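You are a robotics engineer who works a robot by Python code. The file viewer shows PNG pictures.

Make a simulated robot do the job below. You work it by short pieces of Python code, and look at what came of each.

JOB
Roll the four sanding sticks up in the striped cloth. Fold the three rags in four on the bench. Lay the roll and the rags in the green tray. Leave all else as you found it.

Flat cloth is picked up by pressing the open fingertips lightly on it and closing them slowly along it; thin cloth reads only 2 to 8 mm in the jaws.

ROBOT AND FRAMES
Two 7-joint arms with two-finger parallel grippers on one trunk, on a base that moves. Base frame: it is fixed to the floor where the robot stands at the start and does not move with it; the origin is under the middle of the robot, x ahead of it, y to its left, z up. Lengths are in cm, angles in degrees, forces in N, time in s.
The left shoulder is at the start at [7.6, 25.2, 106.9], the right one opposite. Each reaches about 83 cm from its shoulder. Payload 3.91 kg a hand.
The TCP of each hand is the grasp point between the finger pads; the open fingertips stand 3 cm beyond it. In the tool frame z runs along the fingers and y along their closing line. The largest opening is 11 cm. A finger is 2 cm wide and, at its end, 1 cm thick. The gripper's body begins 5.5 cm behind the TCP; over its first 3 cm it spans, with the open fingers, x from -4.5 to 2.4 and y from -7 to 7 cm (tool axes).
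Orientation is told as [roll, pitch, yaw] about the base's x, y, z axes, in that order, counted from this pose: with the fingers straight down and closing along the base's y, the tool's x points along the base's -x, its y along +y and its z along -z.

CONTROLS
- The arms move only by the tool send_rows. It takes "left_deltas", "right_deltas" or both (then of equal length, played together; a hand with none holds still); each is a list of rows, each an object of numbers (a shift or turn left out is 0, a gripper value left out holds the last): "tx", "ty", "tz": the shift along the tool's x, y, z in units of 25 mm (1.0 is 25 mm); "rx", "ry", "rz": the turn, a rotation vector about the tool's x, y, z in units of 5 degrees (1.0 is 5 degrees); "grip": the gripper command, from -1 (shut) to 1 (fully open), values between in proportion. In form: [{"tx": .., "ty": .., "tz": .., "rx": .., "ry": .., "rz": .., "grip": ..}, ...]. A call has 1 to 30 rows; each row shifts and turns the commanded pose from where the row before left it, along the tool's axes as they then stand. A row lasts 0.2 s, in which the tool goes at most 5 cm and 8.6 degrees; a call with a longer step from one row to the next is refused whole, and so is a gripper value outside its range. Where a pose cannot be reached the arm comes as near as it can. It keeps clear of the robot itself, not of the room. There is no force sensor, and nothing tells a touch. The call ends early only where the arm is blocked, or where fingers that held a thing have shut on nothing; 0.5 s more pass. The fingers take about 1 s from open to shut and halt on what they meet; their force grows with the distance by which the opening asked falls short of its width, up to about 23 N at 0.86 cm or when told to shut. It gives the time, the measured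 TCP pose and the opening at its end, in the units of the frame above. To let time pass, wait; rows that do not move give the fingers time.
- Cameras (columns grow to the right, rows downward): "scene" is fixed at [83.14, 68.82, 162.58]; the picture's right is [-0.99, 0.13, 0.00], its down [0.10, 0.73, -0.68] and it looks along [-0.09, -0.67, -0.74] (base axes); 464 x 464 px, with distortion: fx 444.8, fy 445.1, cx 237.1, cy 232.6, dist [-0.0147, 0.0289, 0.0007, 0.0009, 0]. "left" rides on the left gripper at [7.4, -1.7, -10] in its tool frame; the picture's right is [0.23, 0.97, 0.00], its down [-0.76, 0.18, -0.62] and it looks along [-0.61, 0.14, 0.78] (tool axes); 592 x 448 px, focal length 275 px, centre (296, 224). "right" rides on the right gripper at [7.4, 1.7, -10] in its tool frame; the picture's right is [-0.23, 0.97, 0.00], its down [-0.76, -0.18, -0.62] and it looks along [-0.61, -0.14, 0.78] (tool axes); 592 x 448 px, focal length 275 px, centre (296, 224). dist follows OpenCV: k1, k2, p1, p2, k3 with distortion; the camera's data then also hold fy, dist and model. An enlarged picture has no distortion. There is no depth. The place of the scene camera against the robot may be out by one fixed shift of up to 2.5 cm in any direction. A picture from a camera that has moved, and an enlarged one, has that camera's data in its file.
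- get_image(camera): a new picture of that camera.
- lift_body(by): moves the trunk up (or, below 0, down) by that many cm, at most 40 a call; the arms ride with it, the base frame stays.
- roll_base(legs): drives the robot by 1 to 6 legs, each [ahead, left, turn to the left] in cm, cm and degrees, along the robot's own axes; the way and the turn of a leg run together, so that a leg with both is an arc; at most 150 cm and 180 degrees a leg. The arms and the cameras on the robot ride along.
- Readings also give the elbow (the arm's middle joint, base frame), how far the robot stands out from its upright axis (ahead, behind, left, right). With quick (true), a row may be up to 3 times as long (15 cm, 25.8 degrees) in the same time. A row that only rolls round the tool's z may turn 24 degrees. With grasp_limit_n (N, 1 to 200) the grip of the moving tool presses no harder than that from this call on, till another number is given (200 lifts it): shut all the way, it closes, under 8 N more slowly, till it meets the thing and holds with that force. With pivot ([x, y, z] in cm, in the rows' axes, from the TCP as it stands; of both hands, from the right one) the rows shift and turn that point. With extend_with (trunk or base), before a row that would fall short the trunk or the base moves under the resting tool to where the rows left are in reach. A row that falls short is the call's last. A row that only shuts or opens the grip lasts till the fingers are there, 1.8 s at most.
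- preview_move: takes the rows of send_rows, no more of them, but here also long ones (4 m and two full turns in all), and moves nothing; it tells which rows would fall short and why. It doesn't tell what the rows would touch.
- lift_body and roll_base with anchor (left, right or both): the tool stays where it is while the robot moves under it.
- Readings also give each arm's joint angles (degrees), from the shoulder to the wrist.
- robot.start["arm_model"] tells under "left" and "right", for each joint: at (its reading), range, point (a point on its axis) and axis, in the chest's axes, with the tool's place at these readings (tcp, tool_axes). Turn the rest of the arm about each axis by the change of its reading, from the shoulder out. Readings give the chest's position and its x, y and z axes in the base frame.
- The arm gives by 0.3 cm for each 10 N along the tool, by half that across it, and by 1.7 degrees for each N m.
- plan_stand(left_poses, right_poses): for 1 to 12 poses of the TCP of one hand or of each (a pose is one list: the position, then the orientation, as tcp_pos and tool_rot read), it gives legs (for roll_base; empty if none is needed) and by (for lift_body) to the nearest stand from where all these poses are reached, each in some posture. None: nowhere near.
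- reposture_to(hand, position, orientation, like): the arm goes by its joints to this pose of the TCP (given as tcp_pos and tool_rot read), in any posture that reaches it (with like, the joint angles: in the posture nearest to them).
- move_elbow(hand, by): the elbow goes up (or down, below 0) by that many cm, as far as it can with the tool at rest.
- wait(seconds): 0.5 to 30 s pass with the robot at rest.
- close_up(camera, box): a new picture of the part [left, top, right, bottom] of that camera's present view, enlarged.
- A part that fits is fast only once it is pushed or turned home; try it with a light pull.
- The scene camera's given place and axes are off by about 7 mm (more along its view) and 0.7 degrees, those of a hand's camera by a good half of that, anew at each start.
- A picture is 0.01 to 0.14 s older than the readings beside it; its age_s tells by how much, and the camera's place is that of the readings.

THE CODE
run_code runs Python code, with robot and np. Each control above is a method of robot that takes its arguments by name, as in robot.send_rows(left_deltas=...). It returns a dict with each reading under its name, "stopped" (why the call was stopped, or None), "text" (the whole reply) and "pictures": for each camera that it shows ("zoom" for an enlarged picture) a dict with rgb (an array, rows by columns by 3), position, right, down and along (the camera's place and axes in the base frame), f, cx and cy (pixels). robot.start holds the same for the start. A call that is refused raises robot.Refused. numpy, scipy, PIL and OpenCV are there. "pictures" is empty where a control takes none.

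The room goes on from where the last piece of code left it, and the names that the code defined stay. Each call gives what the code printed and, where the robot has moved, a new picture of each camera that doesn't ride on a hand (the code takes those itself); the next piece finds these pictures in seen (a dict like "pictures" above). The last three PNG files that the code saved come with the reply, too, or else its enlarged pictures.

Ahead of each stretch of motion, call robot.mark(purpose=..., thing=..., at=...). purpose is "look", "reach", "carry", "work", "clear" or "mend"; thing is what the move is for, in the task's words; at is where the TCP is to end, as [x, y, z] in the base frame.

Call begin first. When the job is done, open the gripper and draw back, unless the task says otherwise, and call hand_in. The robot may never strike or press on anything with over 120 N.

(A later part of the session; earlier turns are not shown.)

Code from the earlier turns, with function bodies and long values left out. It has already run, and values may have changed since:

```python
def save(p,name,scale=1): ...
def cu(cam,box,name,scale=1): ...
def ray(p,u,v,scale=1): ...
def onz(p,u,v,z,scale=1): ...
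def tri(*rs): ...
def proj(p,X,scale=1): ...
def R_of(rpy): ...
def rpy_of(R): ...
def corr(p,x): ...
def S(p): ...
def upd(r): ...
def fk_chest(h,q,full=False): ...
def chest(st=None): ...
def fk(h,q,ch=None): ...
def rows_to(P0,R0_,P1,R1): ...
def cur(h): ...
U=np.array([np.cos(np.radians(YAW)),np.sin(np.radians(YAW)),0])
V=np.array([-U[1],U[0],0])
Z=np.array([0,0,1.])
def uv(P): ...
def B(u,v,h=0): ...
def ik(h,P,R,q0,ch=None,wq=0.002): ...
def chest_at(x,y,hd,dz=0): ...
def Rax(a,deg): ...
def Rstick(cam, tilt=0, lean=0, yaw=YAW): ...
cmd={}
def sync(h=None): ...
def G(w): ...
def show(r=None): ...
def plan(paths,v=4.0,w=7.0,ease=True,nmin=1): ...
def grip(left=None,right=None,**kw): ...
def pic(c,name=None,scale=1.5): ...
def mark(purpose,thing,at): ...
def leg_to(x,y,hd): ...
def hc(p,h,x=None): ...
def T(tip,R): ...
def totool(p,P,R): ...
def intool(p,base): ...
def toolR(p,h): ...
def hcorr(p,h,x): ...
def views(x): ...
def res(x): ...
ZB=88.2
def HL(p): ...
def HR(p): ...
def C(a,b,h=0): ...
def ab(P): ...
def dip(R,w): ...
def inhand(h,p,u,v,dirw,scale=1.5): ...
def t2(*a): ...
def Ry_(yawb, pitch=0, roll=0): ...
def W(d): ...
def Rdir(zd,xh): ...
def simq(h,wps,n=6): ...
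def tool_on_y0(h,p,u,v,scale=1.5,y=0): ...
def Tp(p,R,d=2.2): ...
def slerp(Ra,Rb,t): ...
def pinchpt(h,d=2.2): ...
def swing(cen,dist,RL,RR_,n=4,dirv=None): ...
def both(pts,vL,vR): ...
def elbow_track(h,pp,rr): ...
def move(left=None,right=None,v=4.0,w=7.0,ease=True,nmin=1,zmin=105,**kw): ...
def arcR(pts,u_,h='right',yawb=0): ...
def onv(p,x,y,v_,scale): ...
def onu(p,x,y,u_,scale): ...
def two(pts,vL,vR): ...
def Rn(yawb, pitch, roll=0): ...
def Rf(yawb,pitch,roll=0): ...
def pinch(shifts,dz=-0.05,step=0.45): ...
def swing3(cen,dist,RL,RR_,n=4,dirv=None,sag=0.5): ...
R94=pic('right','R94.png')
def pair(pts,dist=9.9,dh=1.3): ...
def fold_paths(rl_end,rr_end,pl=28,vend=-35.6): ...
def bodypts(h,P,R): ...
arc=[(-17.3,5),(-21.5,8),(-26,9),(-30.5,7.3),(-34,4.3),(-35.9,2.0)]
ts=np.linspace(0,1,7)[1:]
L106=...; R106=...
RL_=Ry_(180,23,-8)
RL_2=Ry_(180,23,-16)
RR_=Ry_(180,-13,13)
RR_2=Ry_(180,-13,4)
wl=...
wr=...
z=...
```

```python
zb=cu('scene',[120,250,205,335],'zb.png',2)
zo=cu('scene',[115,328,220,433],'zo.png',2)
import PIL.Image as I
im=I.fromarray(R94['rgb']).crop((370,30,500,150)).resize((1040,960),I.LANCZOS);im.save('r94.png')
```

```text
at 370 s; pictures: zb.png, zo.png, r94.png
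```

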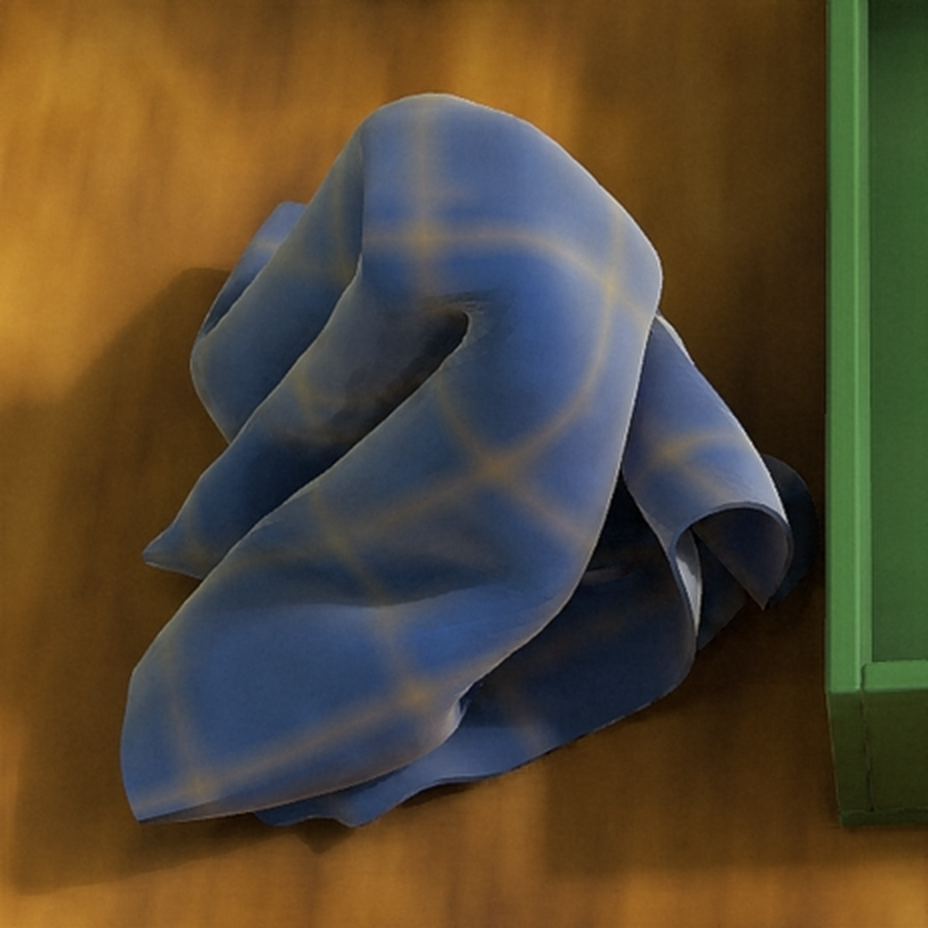

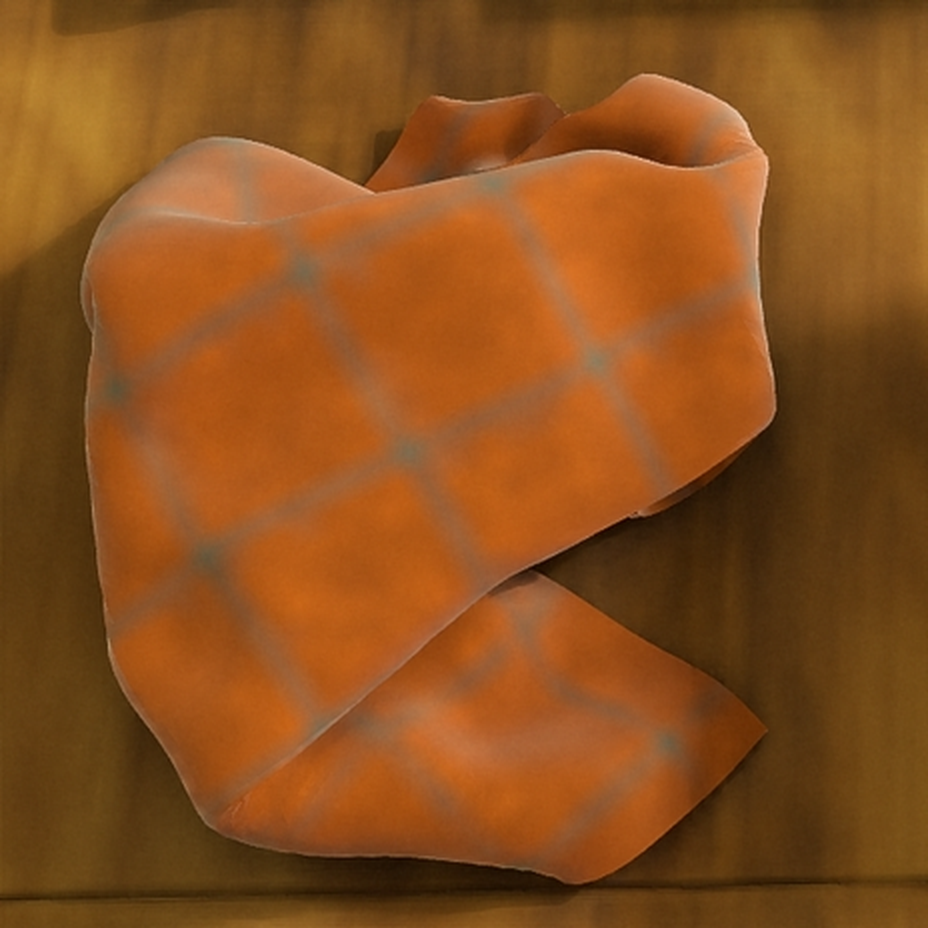

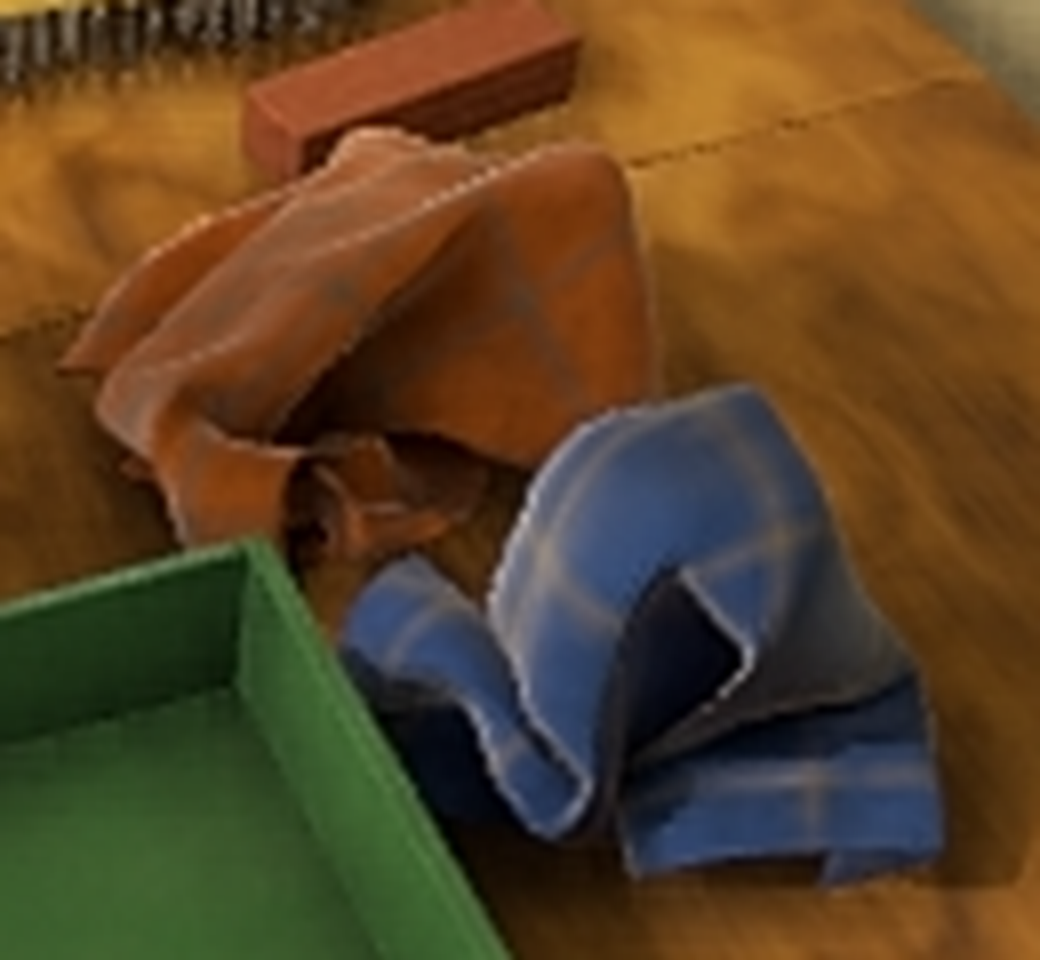

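```python
for px in [(765,608),(740,505),(790,545),(690,540),(143,553),(140,822),(345,825),(430,95)]:
    print(px,[uv(onz(S(zb),*px,ZB+h,2)).round(1).tolist() for h in (0.3,3,6)])
def r94(x,y): return (370+x/8-0.44,30+y/8-0.44)
print('curl top',t2(ray(S(zb),740,503,2),ray(HR(R94),*r94(410,558),1)))
print('top',t2(ray(S(zb),430,95,2),ray(HR(R94),*r94(745,388),1)))
print('orange corner',t2(ray(S(zo),767,731,2),ray(HR(R94),*r94(58,368),1)))
for nm in ['RH','RV','RV2','RV3','RL2']:
    R_=globals()[nm];print(nm,'z',[round(R_[:,2]@k,2) for k in(U,V,Z)],'x',[round(R_[:,0]@k,2) for k in(U,V,Z)])
print([uv(np.array([*c,92.5])).round(1) for c in [(51.0,4.0),(53.4,25.2),(83.0,22.1),(80.8,0.8)]])
```

```text
(765, 608) [[34.9, 21.6, 0.3], [34.7, 23.4, 3.0], [34.4, 25.4, 6.0]]
(740, 505) [[35.5, 19.4, 0.3], [35.2, 21.2, 3.0], [34.9, 23.3, 6.0]]
(790, 545) [[34.5, 20.3, 0.3], [34.3, 22.1, 3.0], [34.0, 24.1, 6.0]]
(690, 540) [[36.4, 20.1, 0.3], [36.1, 22.0, 3.0], [35.7, 24.0, 6.0]]
(143, 553) [[46.4, 20.2, 0.3], [45.7, 22.0, 3.0], [45.0, 24.1, 6.0]]
(140, 822) [[45.7, 25.9, 0.3], [45.0, 27.5, 3.0], [44.3, 29.2, 6.0]]
(345, 825) [[42.1, 26.0, 0.3], [41.6, 27.6, 3.0], [41.0, 29.4, 6.0]]
(430, 95) [[42.1, 9.5, 0.3], [41.6, 11.7, 3.0], [41.0, 14.2, 6.0]]
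curl top (array([35.11, 23.01,  5.78]), [0.19, 0.19])
top (array([39.83, 18.52, 11.26]), [0.18, 0.18])
orange corner (array([31.83, 42.6 ,  0.84]), [0.21, 0.21])
RH z [np.float64(0.76), np.float64(-0.46), np.float64(-0.46)] x [np.float64(0.38), np.float64(-0.25), np.float64(0.89)]
RV z [np.float64(0.2), np.float64(0.93), np.float64(-0.3)] x [np.float64(0.0), np.float64(0.31), np.float64(0.95)]
RV2 z [np.float64(0.17), np.float64(0.95), np.float64(-0.25)] x [np.float64(-0.01), np.float64(0.26), np.float64(0.97)]
RV3 z [np.float64(-0.06), np.float64(0.97), np.float64(-0.25)] x [np.float64(0.0), np.float64(0.25), np.float64(0.97)]
RL2 z [np.float64(0.1), np.float64(-0.99), np.float64(-0.1)] x [np.float64(0.11), np.float64(-0.09), np.float64(0.99)]
[array([3.5, 4.4, 4.3]), array([ 3.5, 25.8,  4.3]), array([33.2, 26.1,  4.3]), array([33.5,  4.7,  4.3])]
at 370 s; pictures: none, as the robot has not moved
```

```python
RLb=Rdir([0.25,-0.42,-0.87],[0.2,-0.95,0.3]);zb_=RLb[:,2]
tb=B(35.2,22,4.8)
R1=slerp(cmd['left'][1],RLb,0.35);R2=slerp(cmd['left'][1],RLb,0.85)
wl=[(T(B(17,-20,16),R1),R1,3.4),(T(B(27,14,20),R2),R2,3.4),(T(tb-10*zb_,RLb),RLb,3.4)]
RVw=Rdir([0.25,0.9,-0.38],[0,0,1]);Q1=slerp(cmd['right'][1],RVw,0.2);Q2=slerp(cmd['right'][1],RVw,0.8)
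wr=[(T(B(23,-38,13),Q1),Q1,3.6),(T(B(18,-31,19),Q2),Q2,4.5),(T(B(16,-28,20),RVw),RVw,5)]
simq('left',wl);simq('right',wr)
print(move(left=wl,right=wr,v=4,dry=True))
print(bodypts('left',*wl[-1][:2]).min(0),bodypts('left',*wl[-1][:2]).max(0))
```

```text
left [136.  23. -76. 112. -92.  83.  62.] 0.0 elb [ 8. 17. 27.] wr [  9. -12.  35.]
left [129.  57. -65.  86. -75.  94. -33.] 0.0 elb [-3. 33. 23.] wr [21. 23. 39.]
left [125.  54. -67.  55. -78.  96. -72.] 0.0 elb [-1. 32. 22.] wr [27. 35. 33.]
right [135.  43. -82.  93. -71.  97.  41.] 0.0 elb [  3. -64.  25.] wr [ 23. -43.  34.]
right [122.  62. -65. 122. -71.  57.   6.] 0.0 elb [ -4. -72.  20.] wr [ 11. -48.  32.]
right [112.  63. -60. 126. -66.  43. -15.] 0.0 elb [ -5. -72.  18.] wr [ 11. -48.  28.]
left elbow min z 109.6 end [ 49.  32. 110.] q [125.  54. -66.  55. -79.  97. -72.]
right elbow min z 105.7 end [ 34. -71. 106.] q [112.  63. -60. 126. -66.  43. -15.]
PREVIEW 20 rows: every row is in reach
True
[21.93 22.33 17.76] [37.62 39.55 32.66]
at 370 s; pictures: scene
```

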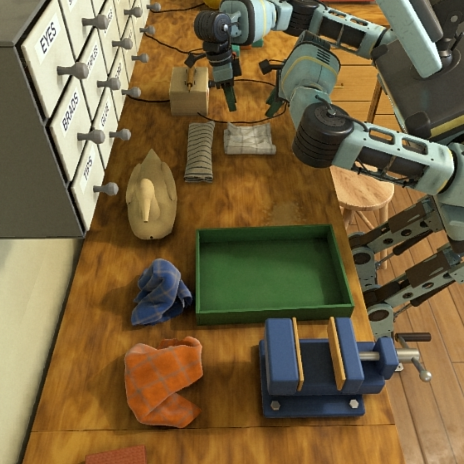

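```python
mark('reach','blue rag',wl[-1][0])
move(left=wl,right=wr,v=4,zmin=104)
L108=pic('left','L108.png');zL=cu('left',[170,20,410,240],'zL.png',1.5)
```

```text
left 20 rows; err [-0.22  0.14 -0.16] 0.43 uvh [31.71 27.59 15.97] w 3.44
right 20 rows; err [-0.07 -0.09 -0.  ] 0.52 uvh [ 15.2  -30.78  21.13] w 4.96
elbows [ 49.  32. 109.] [ 34. -71. 106.]
at 375 s; pictures: scene, L108.png, zL.png
```

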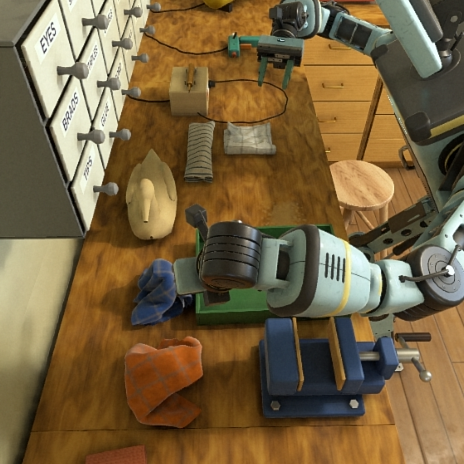

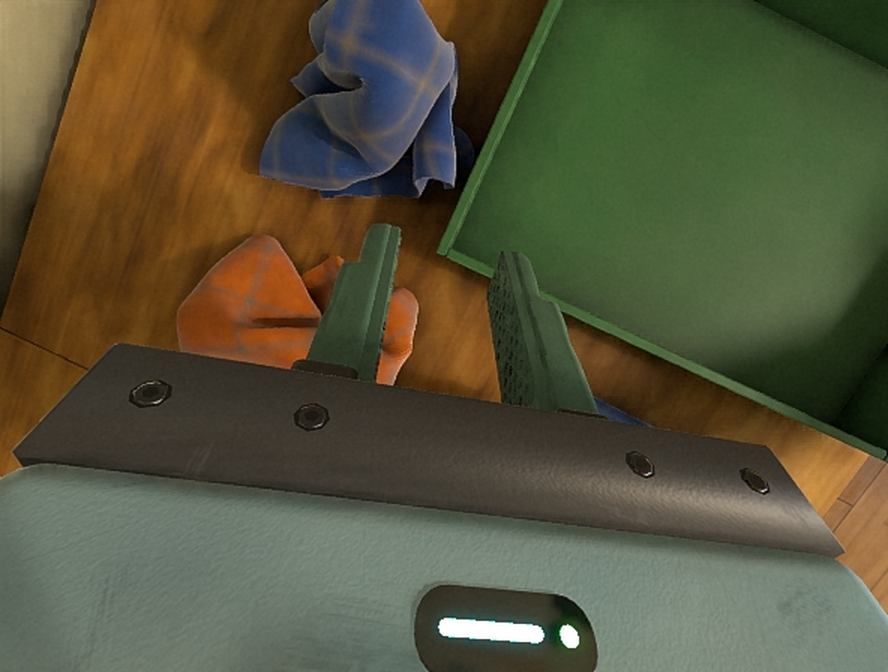

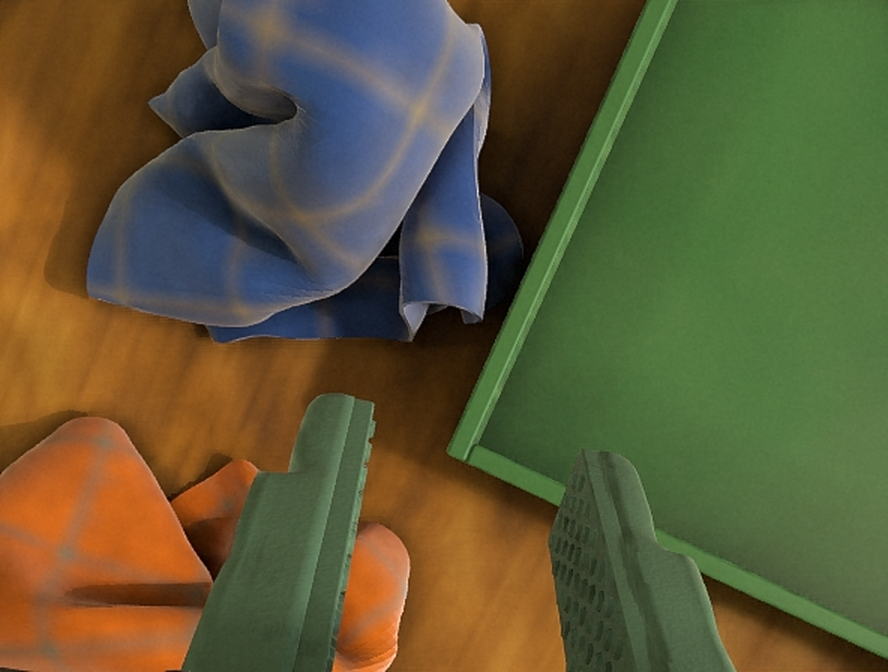

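```python
for nm,a,b in [('tip',(765,608),(466,323)),('near',(792,545),(484,316)),('top',(740,505),(450,305)),('far',(678,545),(402,303)),('low',(696,645),(412,341)),('root',(657,315),(480,25)),('edge',(345,825),(215,341)),('fold',(140,822),(88,294)),('pt',(143,553),(149,103))]:
    print(nm,t2(ray(S(zb),*a,2),ray(HL(zL),*b,1.5)))
for px in [(447,453),(520,290),(640,0)]: print(uv(onz(HL(zL),*px,ZB+4.3,1.5)))
for px in [(405,225),(370,262),(440,160)]: print(px,[uv(onz(HL(zL),*px,ZB+h,1.5)).round(1).tolist() for h in (4,5.5,7)])
```

```text
tip (array([34.87, 22.38,  1.43]), [0.05, 0.05])
near (array([34.29, 22.25,  3.24]), [0.06, 0.06])
top (array([35.03, 22.72,  5.2 ]), [0.04, 0.04])
far (array([36.19, 23.18,  4.72]), [0.12, 0.12])
low (array([35.98, 23.67,  2.28]), [0.06, 0.06])
root (array([37.88, 14.66,  0.32]), [0.64, 0.64])
edge (array([41.97, 26.24,  0.69]), [0.05, 0.05])
fold (array([45.4 , 26.76,  1.92]), [0.1, 0.1])
pt (array([46.13, 20.94,  1.39]), [0.04, 0.04])
[33.53 26.13  4.3 ]
[33.67 21.4   4.3 ]
[34.13 13.82  4.3 ]
(405, 225) [[37.2, 21.2, 4.0], [36.9, 21.5, 5.5], [36.6, 21.8, 7.0]]
(370, 262) [[37.7, 22.5, 4.0], [37.3, 22.7, 5.5], [37.0, 23.0, 7.0]]
(440, 160) [[37.1, 19.3, 4.0], [36.8, 19.8, 5.5], [36.5, 20.2, 7.0]]
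at 375 s; pictures: none, as the robot has not moved
```

```python
wl=[(T(B(34.4,23.3,8.0),RLb),RLb,2.9),(T(B(35.0,22.3,5.7),RLb),RLb,2.8),(T(B(35.6,22.1,5.25),RLb),RLb,2.6),(T(B(36.2,22.0,4.95),RLb),RLb,2.4),(T(B(36.4,21.7,3.7),RLb),RLb,2.4)]
if move(left=wl,v=1.0,dry=True):
    mark('reach','blue rag',wl[-1][0])
    move(left=wl,v=1.0,zmin=104)
    L109=pic('left','L109.png');zL=cu('left',[210,80,390,260],'zL.png',1.5)
```

```text
left elbow min z 105.3 end [ 51.  30. 105.] q [114.  49. -66.  56. -80.  85. -72.]
PREVIEW 14 rows: every row is in reach
left 14 rows; err [-0.42  0.33  1.53] 0.92 uvh [35.19 23.24  7.85] w 2.48
elbows [ 51.  30. 106.] [ 34. -71. 106.]
at 378 s; pictures: scene, L109.png, zL.png
```

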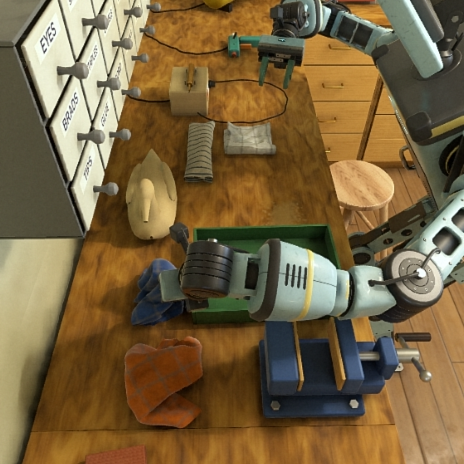

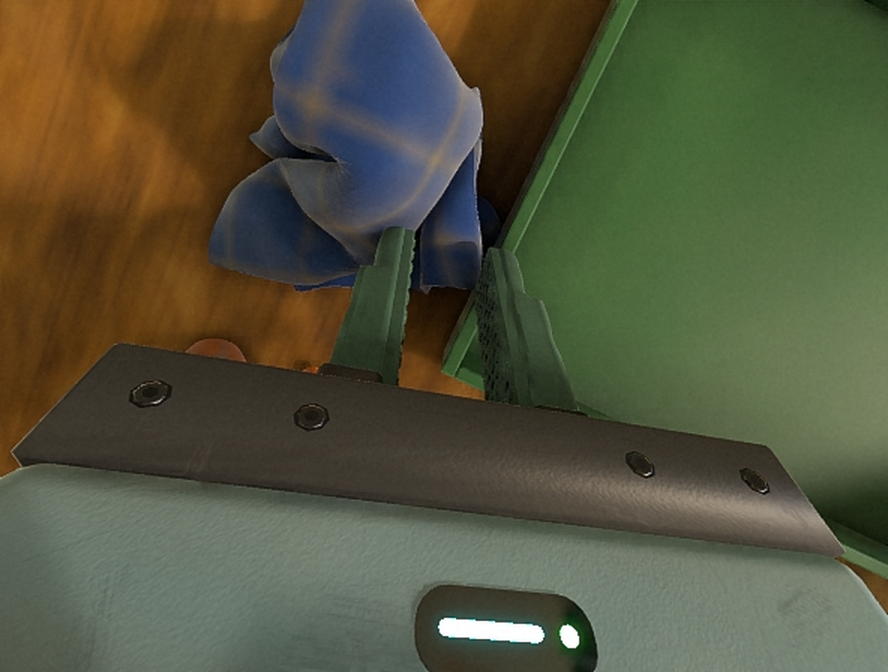

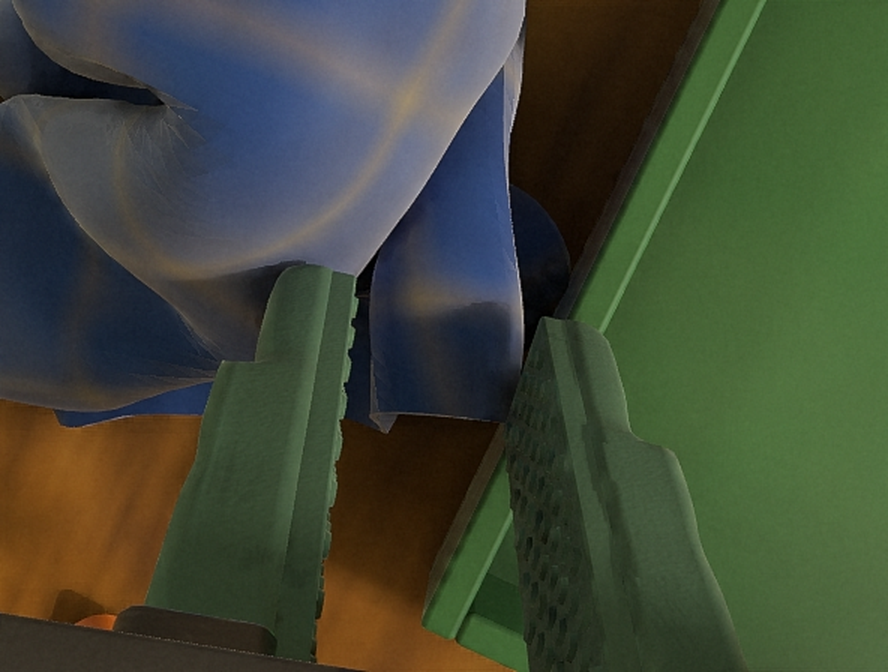

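```python
tcur=cur('left')[0]+3*cur('left')[1][:,2]
mark('mend','blue rag',T(tcur+0.35*Z,RLb))
move(left=[(T(tcur+0.35*Z,RLb),RLb,2.4)],v=1.5,zmin=104)
L110=pic('left','L110.png');zL2=cu('left',[210,80,390,260],'zL2.png',1.5)
for px in [(444,374),(500,250),(622,0)]: print('rim109',uv(onz(HL(L109),*px,ZB+4.3,1.5)))
P,R=cur('left')
for s_ in(1,-1):
    for x_ in(1,-1):
        X=P+R@np.array([x_,s_*1.24,3]);print(s_,x_,uv(X),proj(HL(zL2),X,1.5))
z=cu('scene',[180,210,380,350],'z.png',2)
```

```text
left 2 rows; err [-0.14  0.05 -0.13] 0.49 uvh [35.06 23.23  8.09] w 2.55
elbows [ 51.  30. 106.] [ 34. -71. 106.]
rim109 [34.1  25.85  4.3 ]
rim109 [34.35 20.68  4.3 ]
rim109 [34.51 11.53  4.3 ]
1 1 [34.79 20.77  5.76] [537.44 304.3 ]
1 -1 [34.47 22.51  4.82] [498.39 424.65]
-1 1 [37.16 21.41  6.14] [359.79 265.74]
-1 -1 [36.84 23.15  5.2 ] [334.28 392.11]
at 379 s; pictures: scene, L110.png, zL2.png, z.png
```

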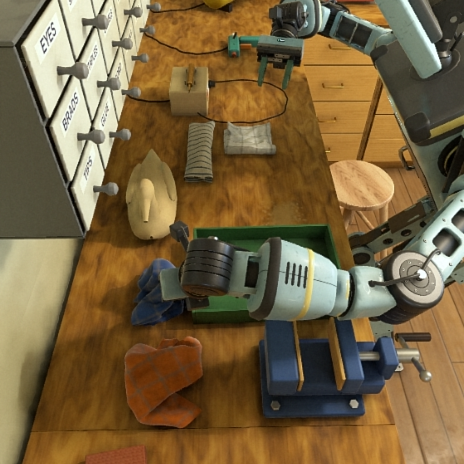

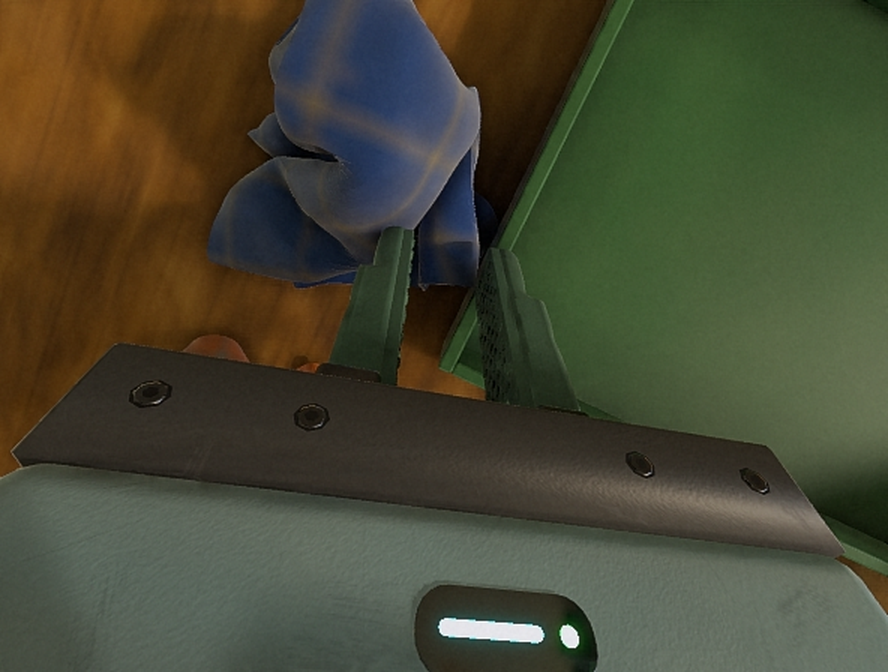

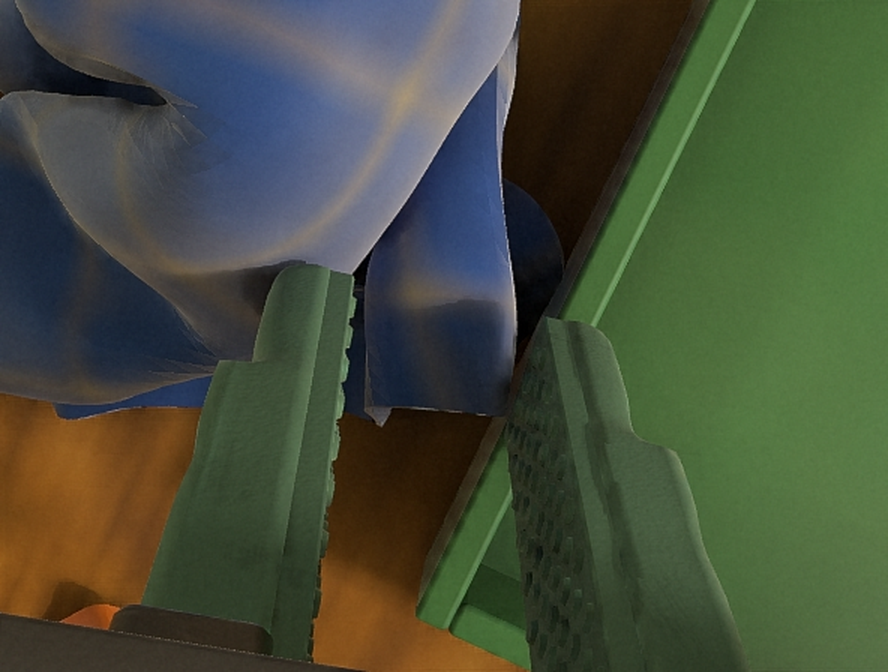

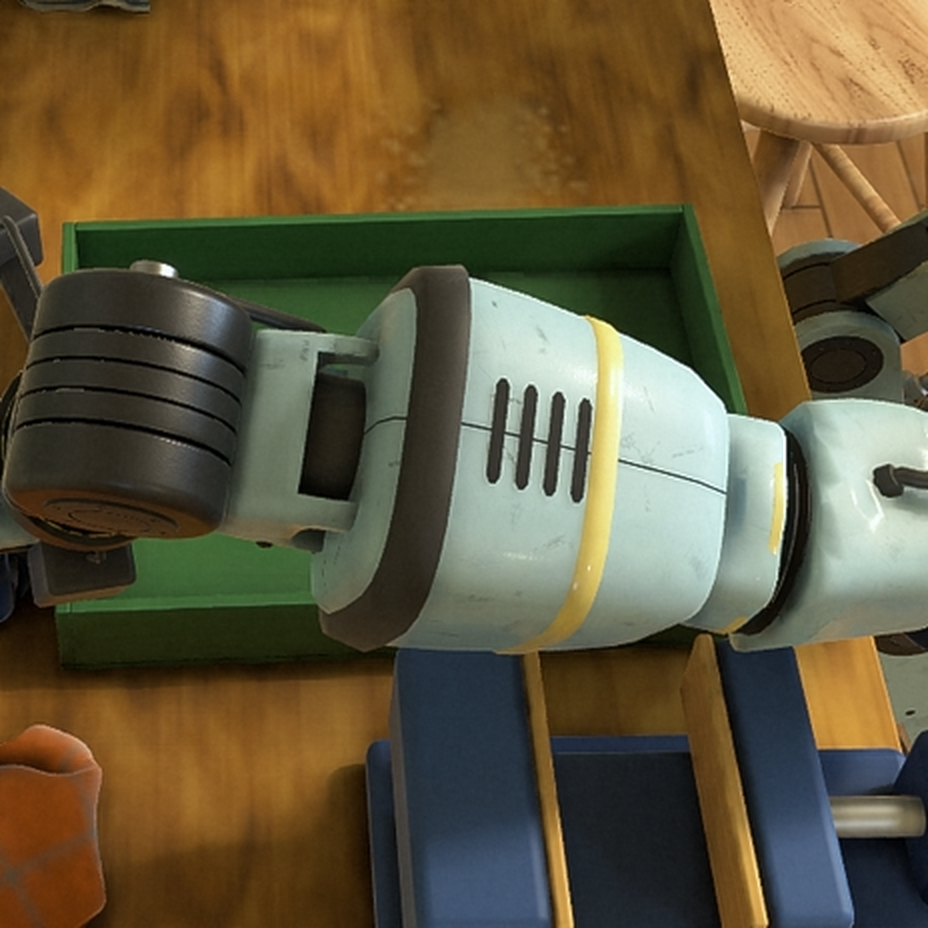

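```python
t_=pinchpt('left',3);print(uv(t_))
wl=[(T(t_+1.3*U+0.1*V,RLb),RLb,2.4),(T(t_+1.55*U-0.1*V-0.8*Z,RLb),RLb,2.4)]
mark('reach','blue rag',wl[-1][0])
move(left=wl,v=0.5,zmin=104)
zL2=cu('left',[210,80,390,260],'zL2.png',1.5)
```

```text
[35.96 21.94  5.61]
left 7 rows; err [-0.23  0.12 -0.03] 0.56 uvh [36.52 23.19  7.39] w 2.26
elbows [ 52.  29. 106.] [ 34. -71. 106.]
at 380 s; pictures: scene, zL2.png
```

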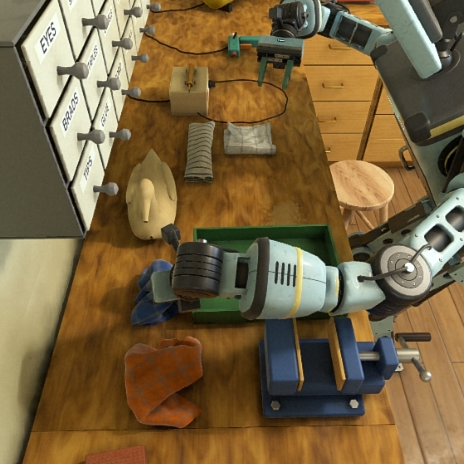

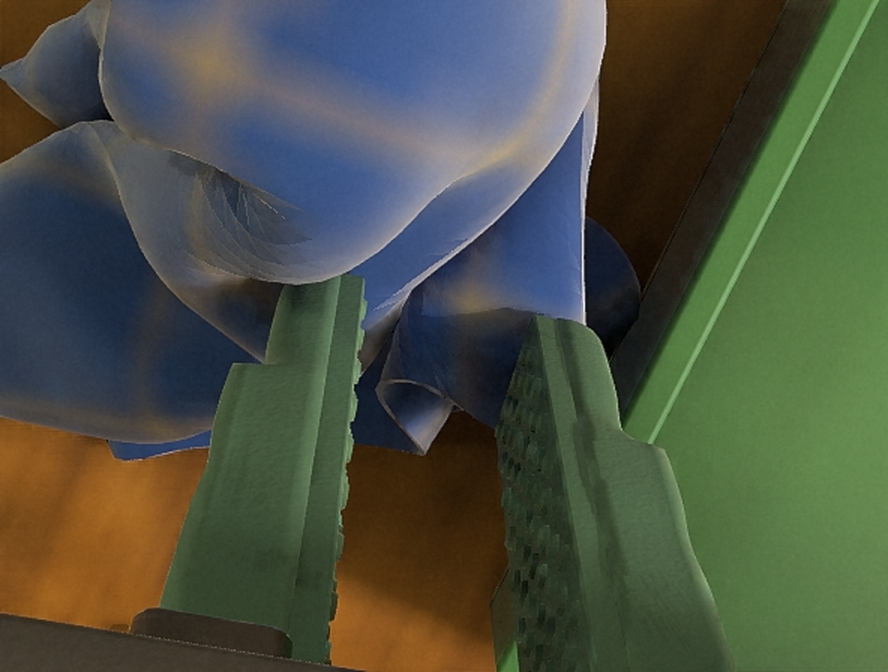

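```python
t_=pinchpt('left',3)
move(left=[(T(t_+0.15*U+0.1*V-1.1*Z,RLb),RLb,2.3)],v=0.5,zmin=104)
pinch({'left':0.2*U},dz=0)
zL2=cu('left',[210,80,390,260],'zL2.png',1.5)
```

```text
left 5 rows; err [-0.17  0.12 -0.12] 0.56 uvh [36.72 23.31  6.2 ] w 2.26
elbows [ 52.  29. 106.] [ 34. -71. 106.]
left err [-0.18  0.12 -0.12] w 0.18 None
at 384 s; pictures: scene, zL2.png
```

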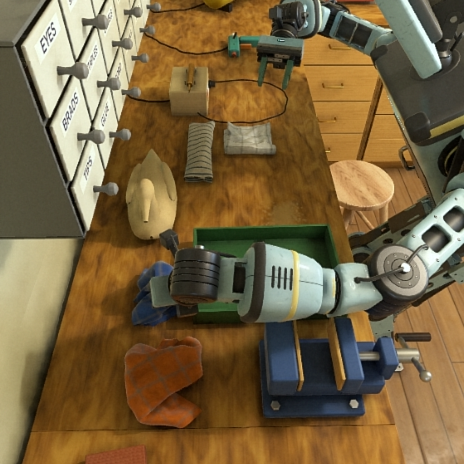

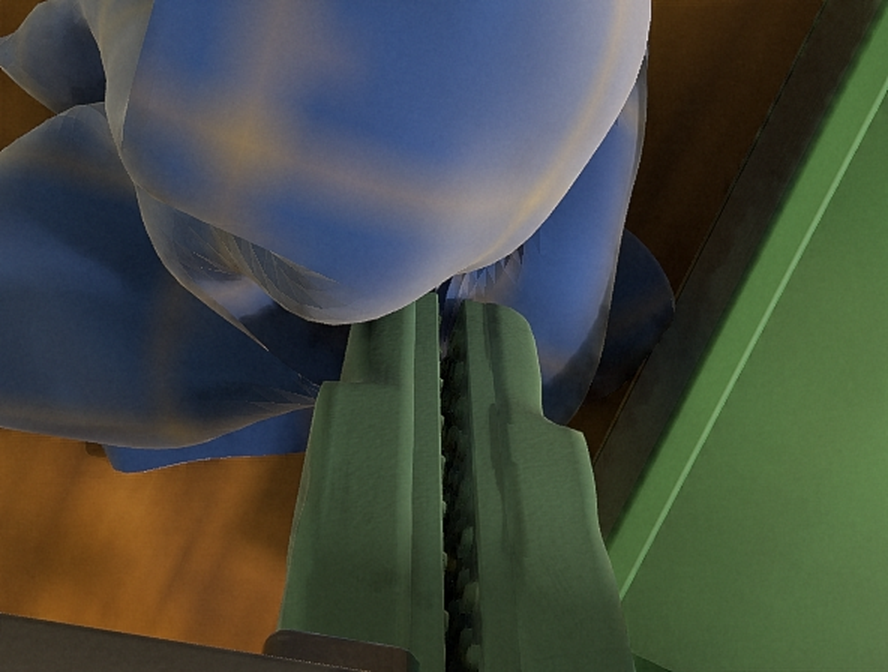

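```python
RHb=Rdir([0.42,-0.42,-0.8],[0.3,-0.9,0.5])
wl=[(T(B(37,22,13),RLb),RLb),(T(B(34,20,27),slerp(RLb,RHb,.5)),slerp(RLb,RHb,.5)),(T(B(28,9,37),RHb),RHb),(T(B(22,-10,39),RHb),RHb)]
simq('left',wl)
if move(left=wl,v=3,dry=True):
    mark('carry','blue rag',wl[-1][0])
    move(left=wl,v=3,zmin=104)
    robot.wait(seconds=1.0)
    L111=pic('left','L111.png');R111=pic('right','R111.png');z=cu('scene',[160,20,340,200],'z.png',2)
```

```text
left [126.  44. -68.  46. -81.  94. -73.] 0.0 elb [ 2. 28. 22.] wr [31. 31. 32.]
left [140.  44. -66.  50. -81. 102. -60.] 0.0 elb [ 1. 28. 28.] wr [27. 29. 45.]
left [148.  42. -63.  69. -78. 102. -31.] 0.0 elb [ 0. 27. 32.] wr [19. 18. 55.]
left [152.  27. -64.  81. -77.  96.  -4.] 0.0 elb [ 3. 20. 36.] wr [13. -1. 57.]
left elbow min z 107.5 end [ 52.  19. 124.] q [152.  27. -64.  81. -77.  96.  -4.]
PREVIEW 22 rows: every row is in reach
left 22 rows; err [-0.03  0.19  0.07] 0.5 uvh [20.68 -8.55 41.48] w 0.18
elbows [ 52.  19. 124.] [ 34. -71. 106.]
at 391 s; pictures: scene, L111.png, R111.png, z.png
```

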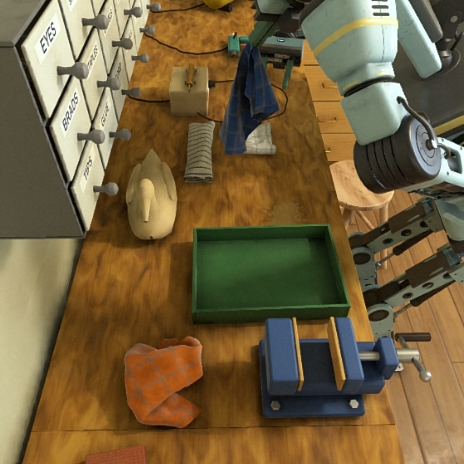

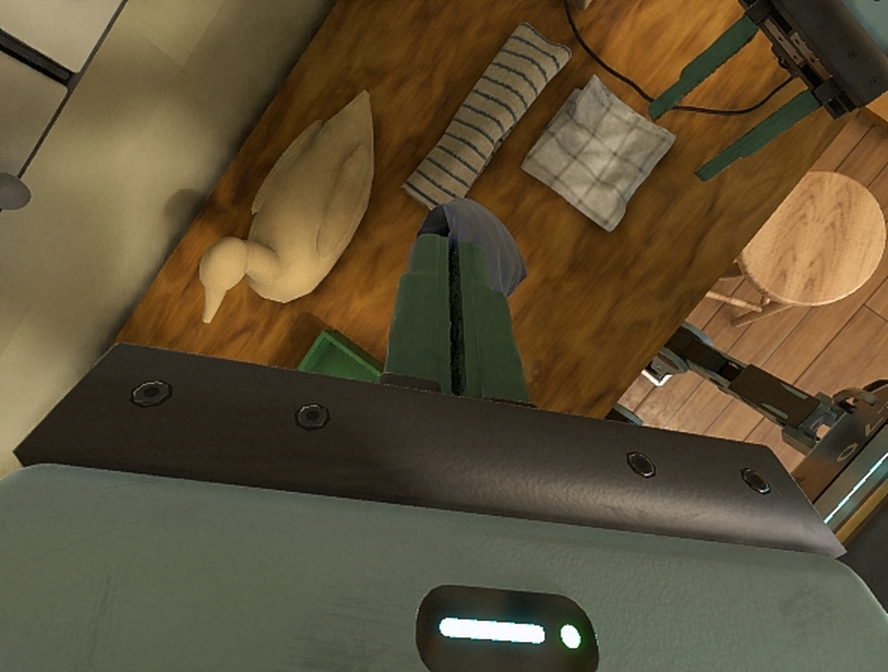

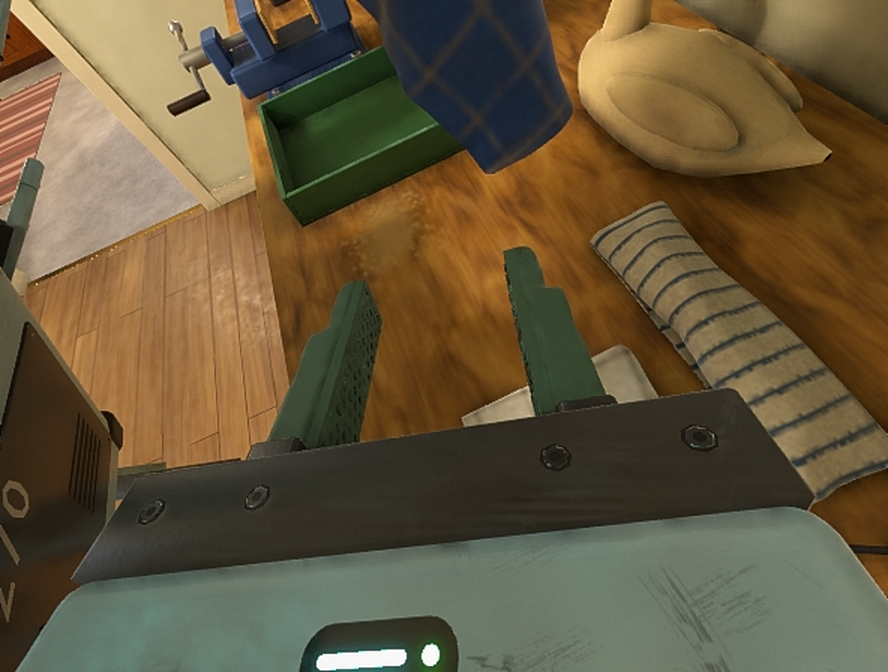

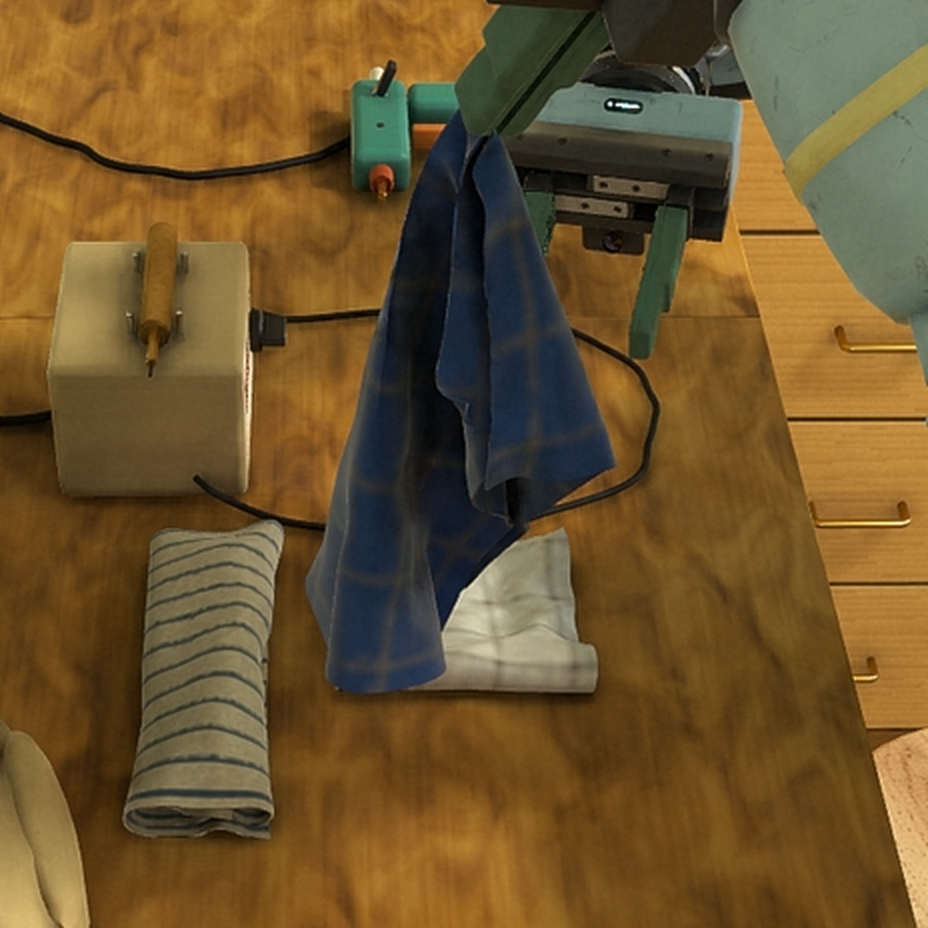

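```python
z2=cu('scene',[205,40,325,160],'z2.png',2)
z3=cu('scene',[230,85,285,140],'z3.png',2)
zR=cu('right',[220,0,400,135],'zR.png',1.5)
import PIL.Image as I
def gam(p,name,g=0.55,scale=2):
    a=(255*(p['rgb']/255.0)**g).astype('uint8');im=I.fromarray(a);im=im.resize((int(im.width*scale),int(im.height*scale)),I.LANCZOS);im.save(name)
gam(z2,'z2.png');gam(z3,'z3.png');gam(zR,'zR.png',scale=1.5)
```

```text
at 395 s; pictures: z2.png, z3.png, zR.png
```

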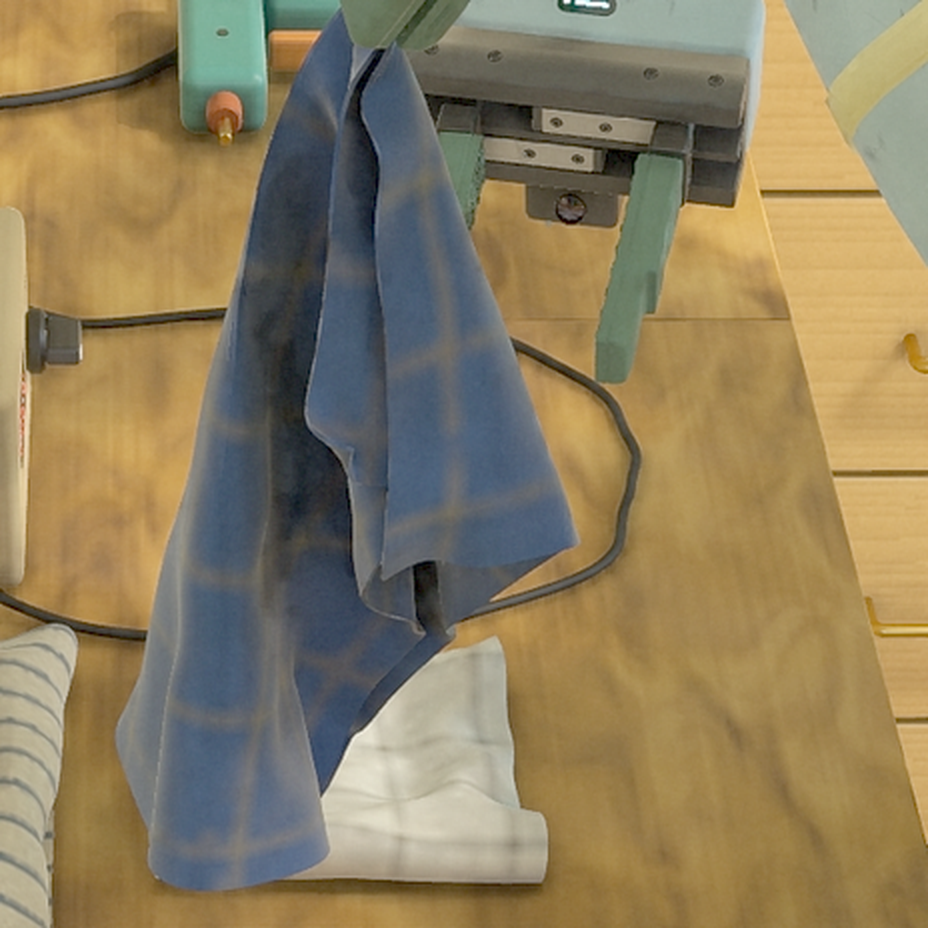

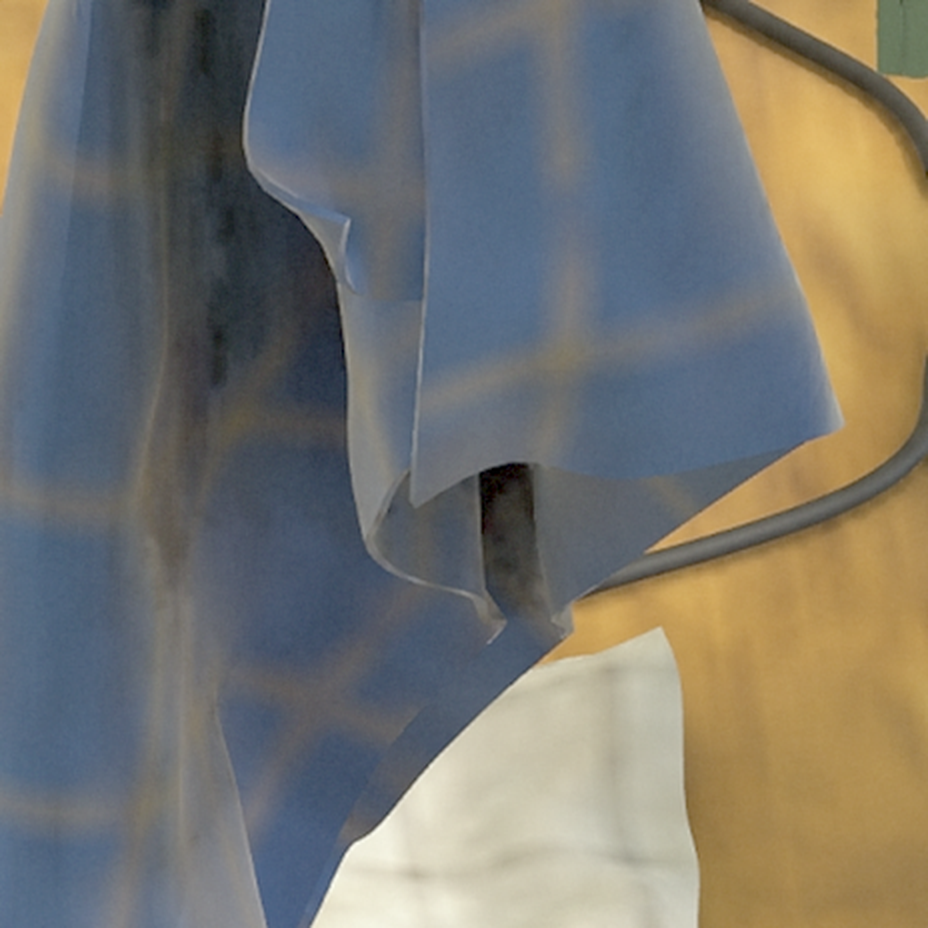

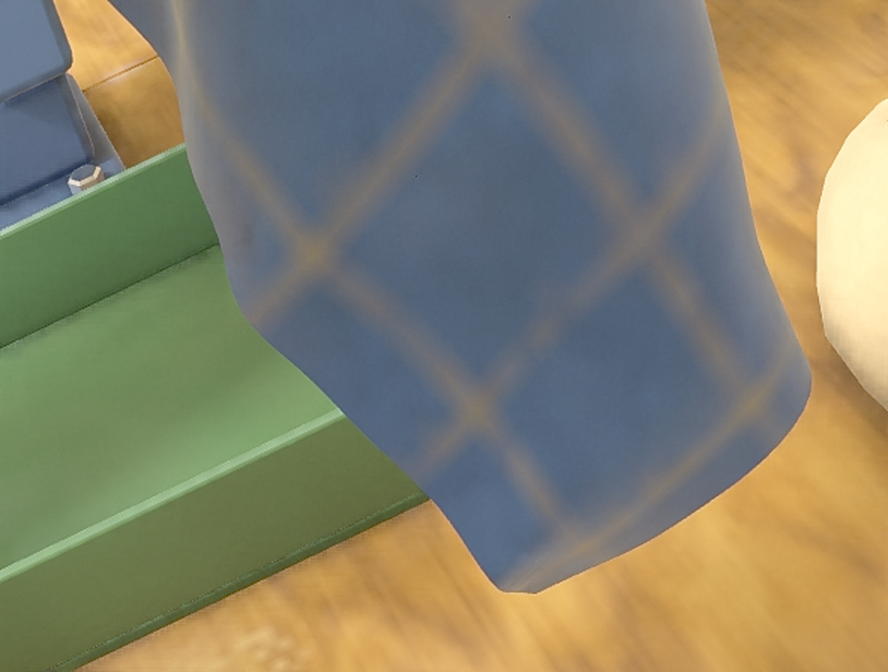

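```python
for nm,px in [('pinch',(385,45)),('K1',(382,578)),('K2',(352,450)),('fl',(578,543)),('bot',(200,888))]:
    print(nm,[onv(S(z2),*px,v_,2).round(1).tolist() for v_ in(-12,-9,-6)])
RHb2=Rax(RHb[:,2],128)@RHb
print([round(RHb2[:,0]@k,2) for k in(U,V,Z)])
Rm=Rax(RHb[:,2],64)@RHb
RVw2=Rdir([0.25,0.93,-0.25],[0,0,1])
wl=[(T(B(22,-10,37.5),Rm),Rm),(T(B(22,-10,36),RHb2),RHb2)];wr=[(T(B(16.5,-27.5,21),slerp(RVw,RVw2,.5)),slerp(RVw,RVw2,.5)),(T(B(17.5,-26,22),RVw2),RVw2)]
simq('left',wl);simq('right',wr);move(left=wl,right=wr,dry=True)
```

```text
pinch [[21.8, -12.0, 37.1], [22.0, -9.0, 38.5], [22.2, -6.0, 39.9]]
K1 [[21.2, -12.0, 22.1], [21.5, -9.0, 24.0], [21.7, -6.0, 26.0]]
K2 [[22.2, -12.0, 26.0], [22.4, -9.0, 27.8], [22.6, -6.0, 29.6]]
fl [[15.9, -12.0, 23.1], [16.3, -9.0, 25.1], [16.7, -6.0, 27.0]]
bot [[26.3, -12.0, 11.4], [26.3, -9.0, 13.7], [26.4, -6.0, 16.1]]
[np.float64(-0.84), np.float64(0.16), np.float64(-0.52)]
left [148.  27. -61.  85. -80.  97. -66.] 0.0 elb [ 4. 20. 34.] wr [13. -1. 55.]
left [ 145.   28.  -58.   88.  -82.   98. -129.] 0.0 elb [ 4. 20. 33.] wr [13. -1. 54.]
right [112.  63. -61. 125. -64.  39. -18.] 0.0 elb [ -5. -72.  17.] wr [ 11. -48.  28.]
right [111.  60. -61. 123. -64.  36. -18.] 0.0 elb [ -3. -71.  17.] wr [ 12. -47.  28.]
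left elbow min z 120.7 end [ 54.  20. 121.] q [ 145.   28.  -58.   88.  -82.   98. -129.]
right elbow min z 105.1 end [ 35. -70. 105.] q [111.  60. -61. 123. -64.  36. -18.]
PREVIEW 21 rows: every row is in reach
at 395 s; pictures: scene
```

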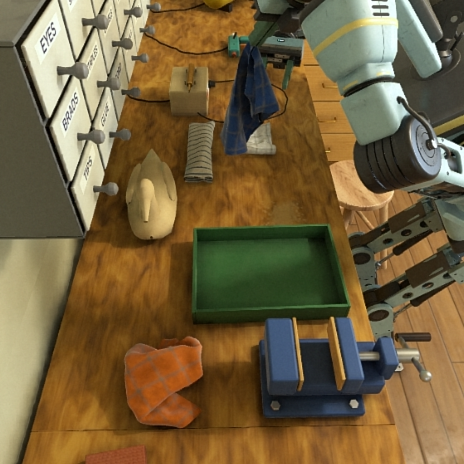

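```python
RHb2=Rdir([0.26,-0.25,-0.93],[-0.9,-0.3,0])
RVw2=Rdir([0.08,0.96,-0.25],[0,0,1])
wl=[(T(B(22,-10,36),RHb2),RHb2)];wr=[(T(B(20.5,-23,22.5),RVw2),RVw2)]
simq('left',wl);simq('right',wr)
if move(left=wl,right=wr,dry=True):
    mark('reach','blue rag',wr[-1][0])
    move(left=wl,right=wr,w=6,zmin=102)
    robot.wait(seconds=1.0)
    L112=pic('left');R112=pic('right');z=cu('scene',[190,40,330,180],'z.png',2)
    gam(L112,'L112.png',0.65,1.5);gam(R112,'R112.png',0.65,1.5);gam(z,'z.png',0.65)
```

```text
left [150.  19. -63.  72. -78. 111. -98.] 0.0 elb [ 5. 15. 36.] wr [16. -4. 57.]
right [109.  48. -57. 109. -54.  47. -34.] 0.0 elb [  2. -67.  15.] wr [ 19. -44.  28.]
left elbow min z 123.5 end [ 53.  14. 124.] q [150.  19. -63.  72. -78. 111. -98.]
right elbow min z 103.5 end [ 41. -66. 104.] q [109.  48. -58. 109. -54.  47. -34.]
PREVIEW 16 rows: every row is in reach
left 18 rows; err [0.05 0.16 0.06] 0.3 uvh [21.25 -9.09 38.86] w 0.18
right 18 rows; err [-0.05 -0.09 -0.06] 0.38 uvh [ 20.22 -25.99  23.19] w 4.96
elbows [ 53.  15. 125.] [ 41. -66. 103.]
at 400 s; pictures: scene, L112.png, R112.png, z.png
```

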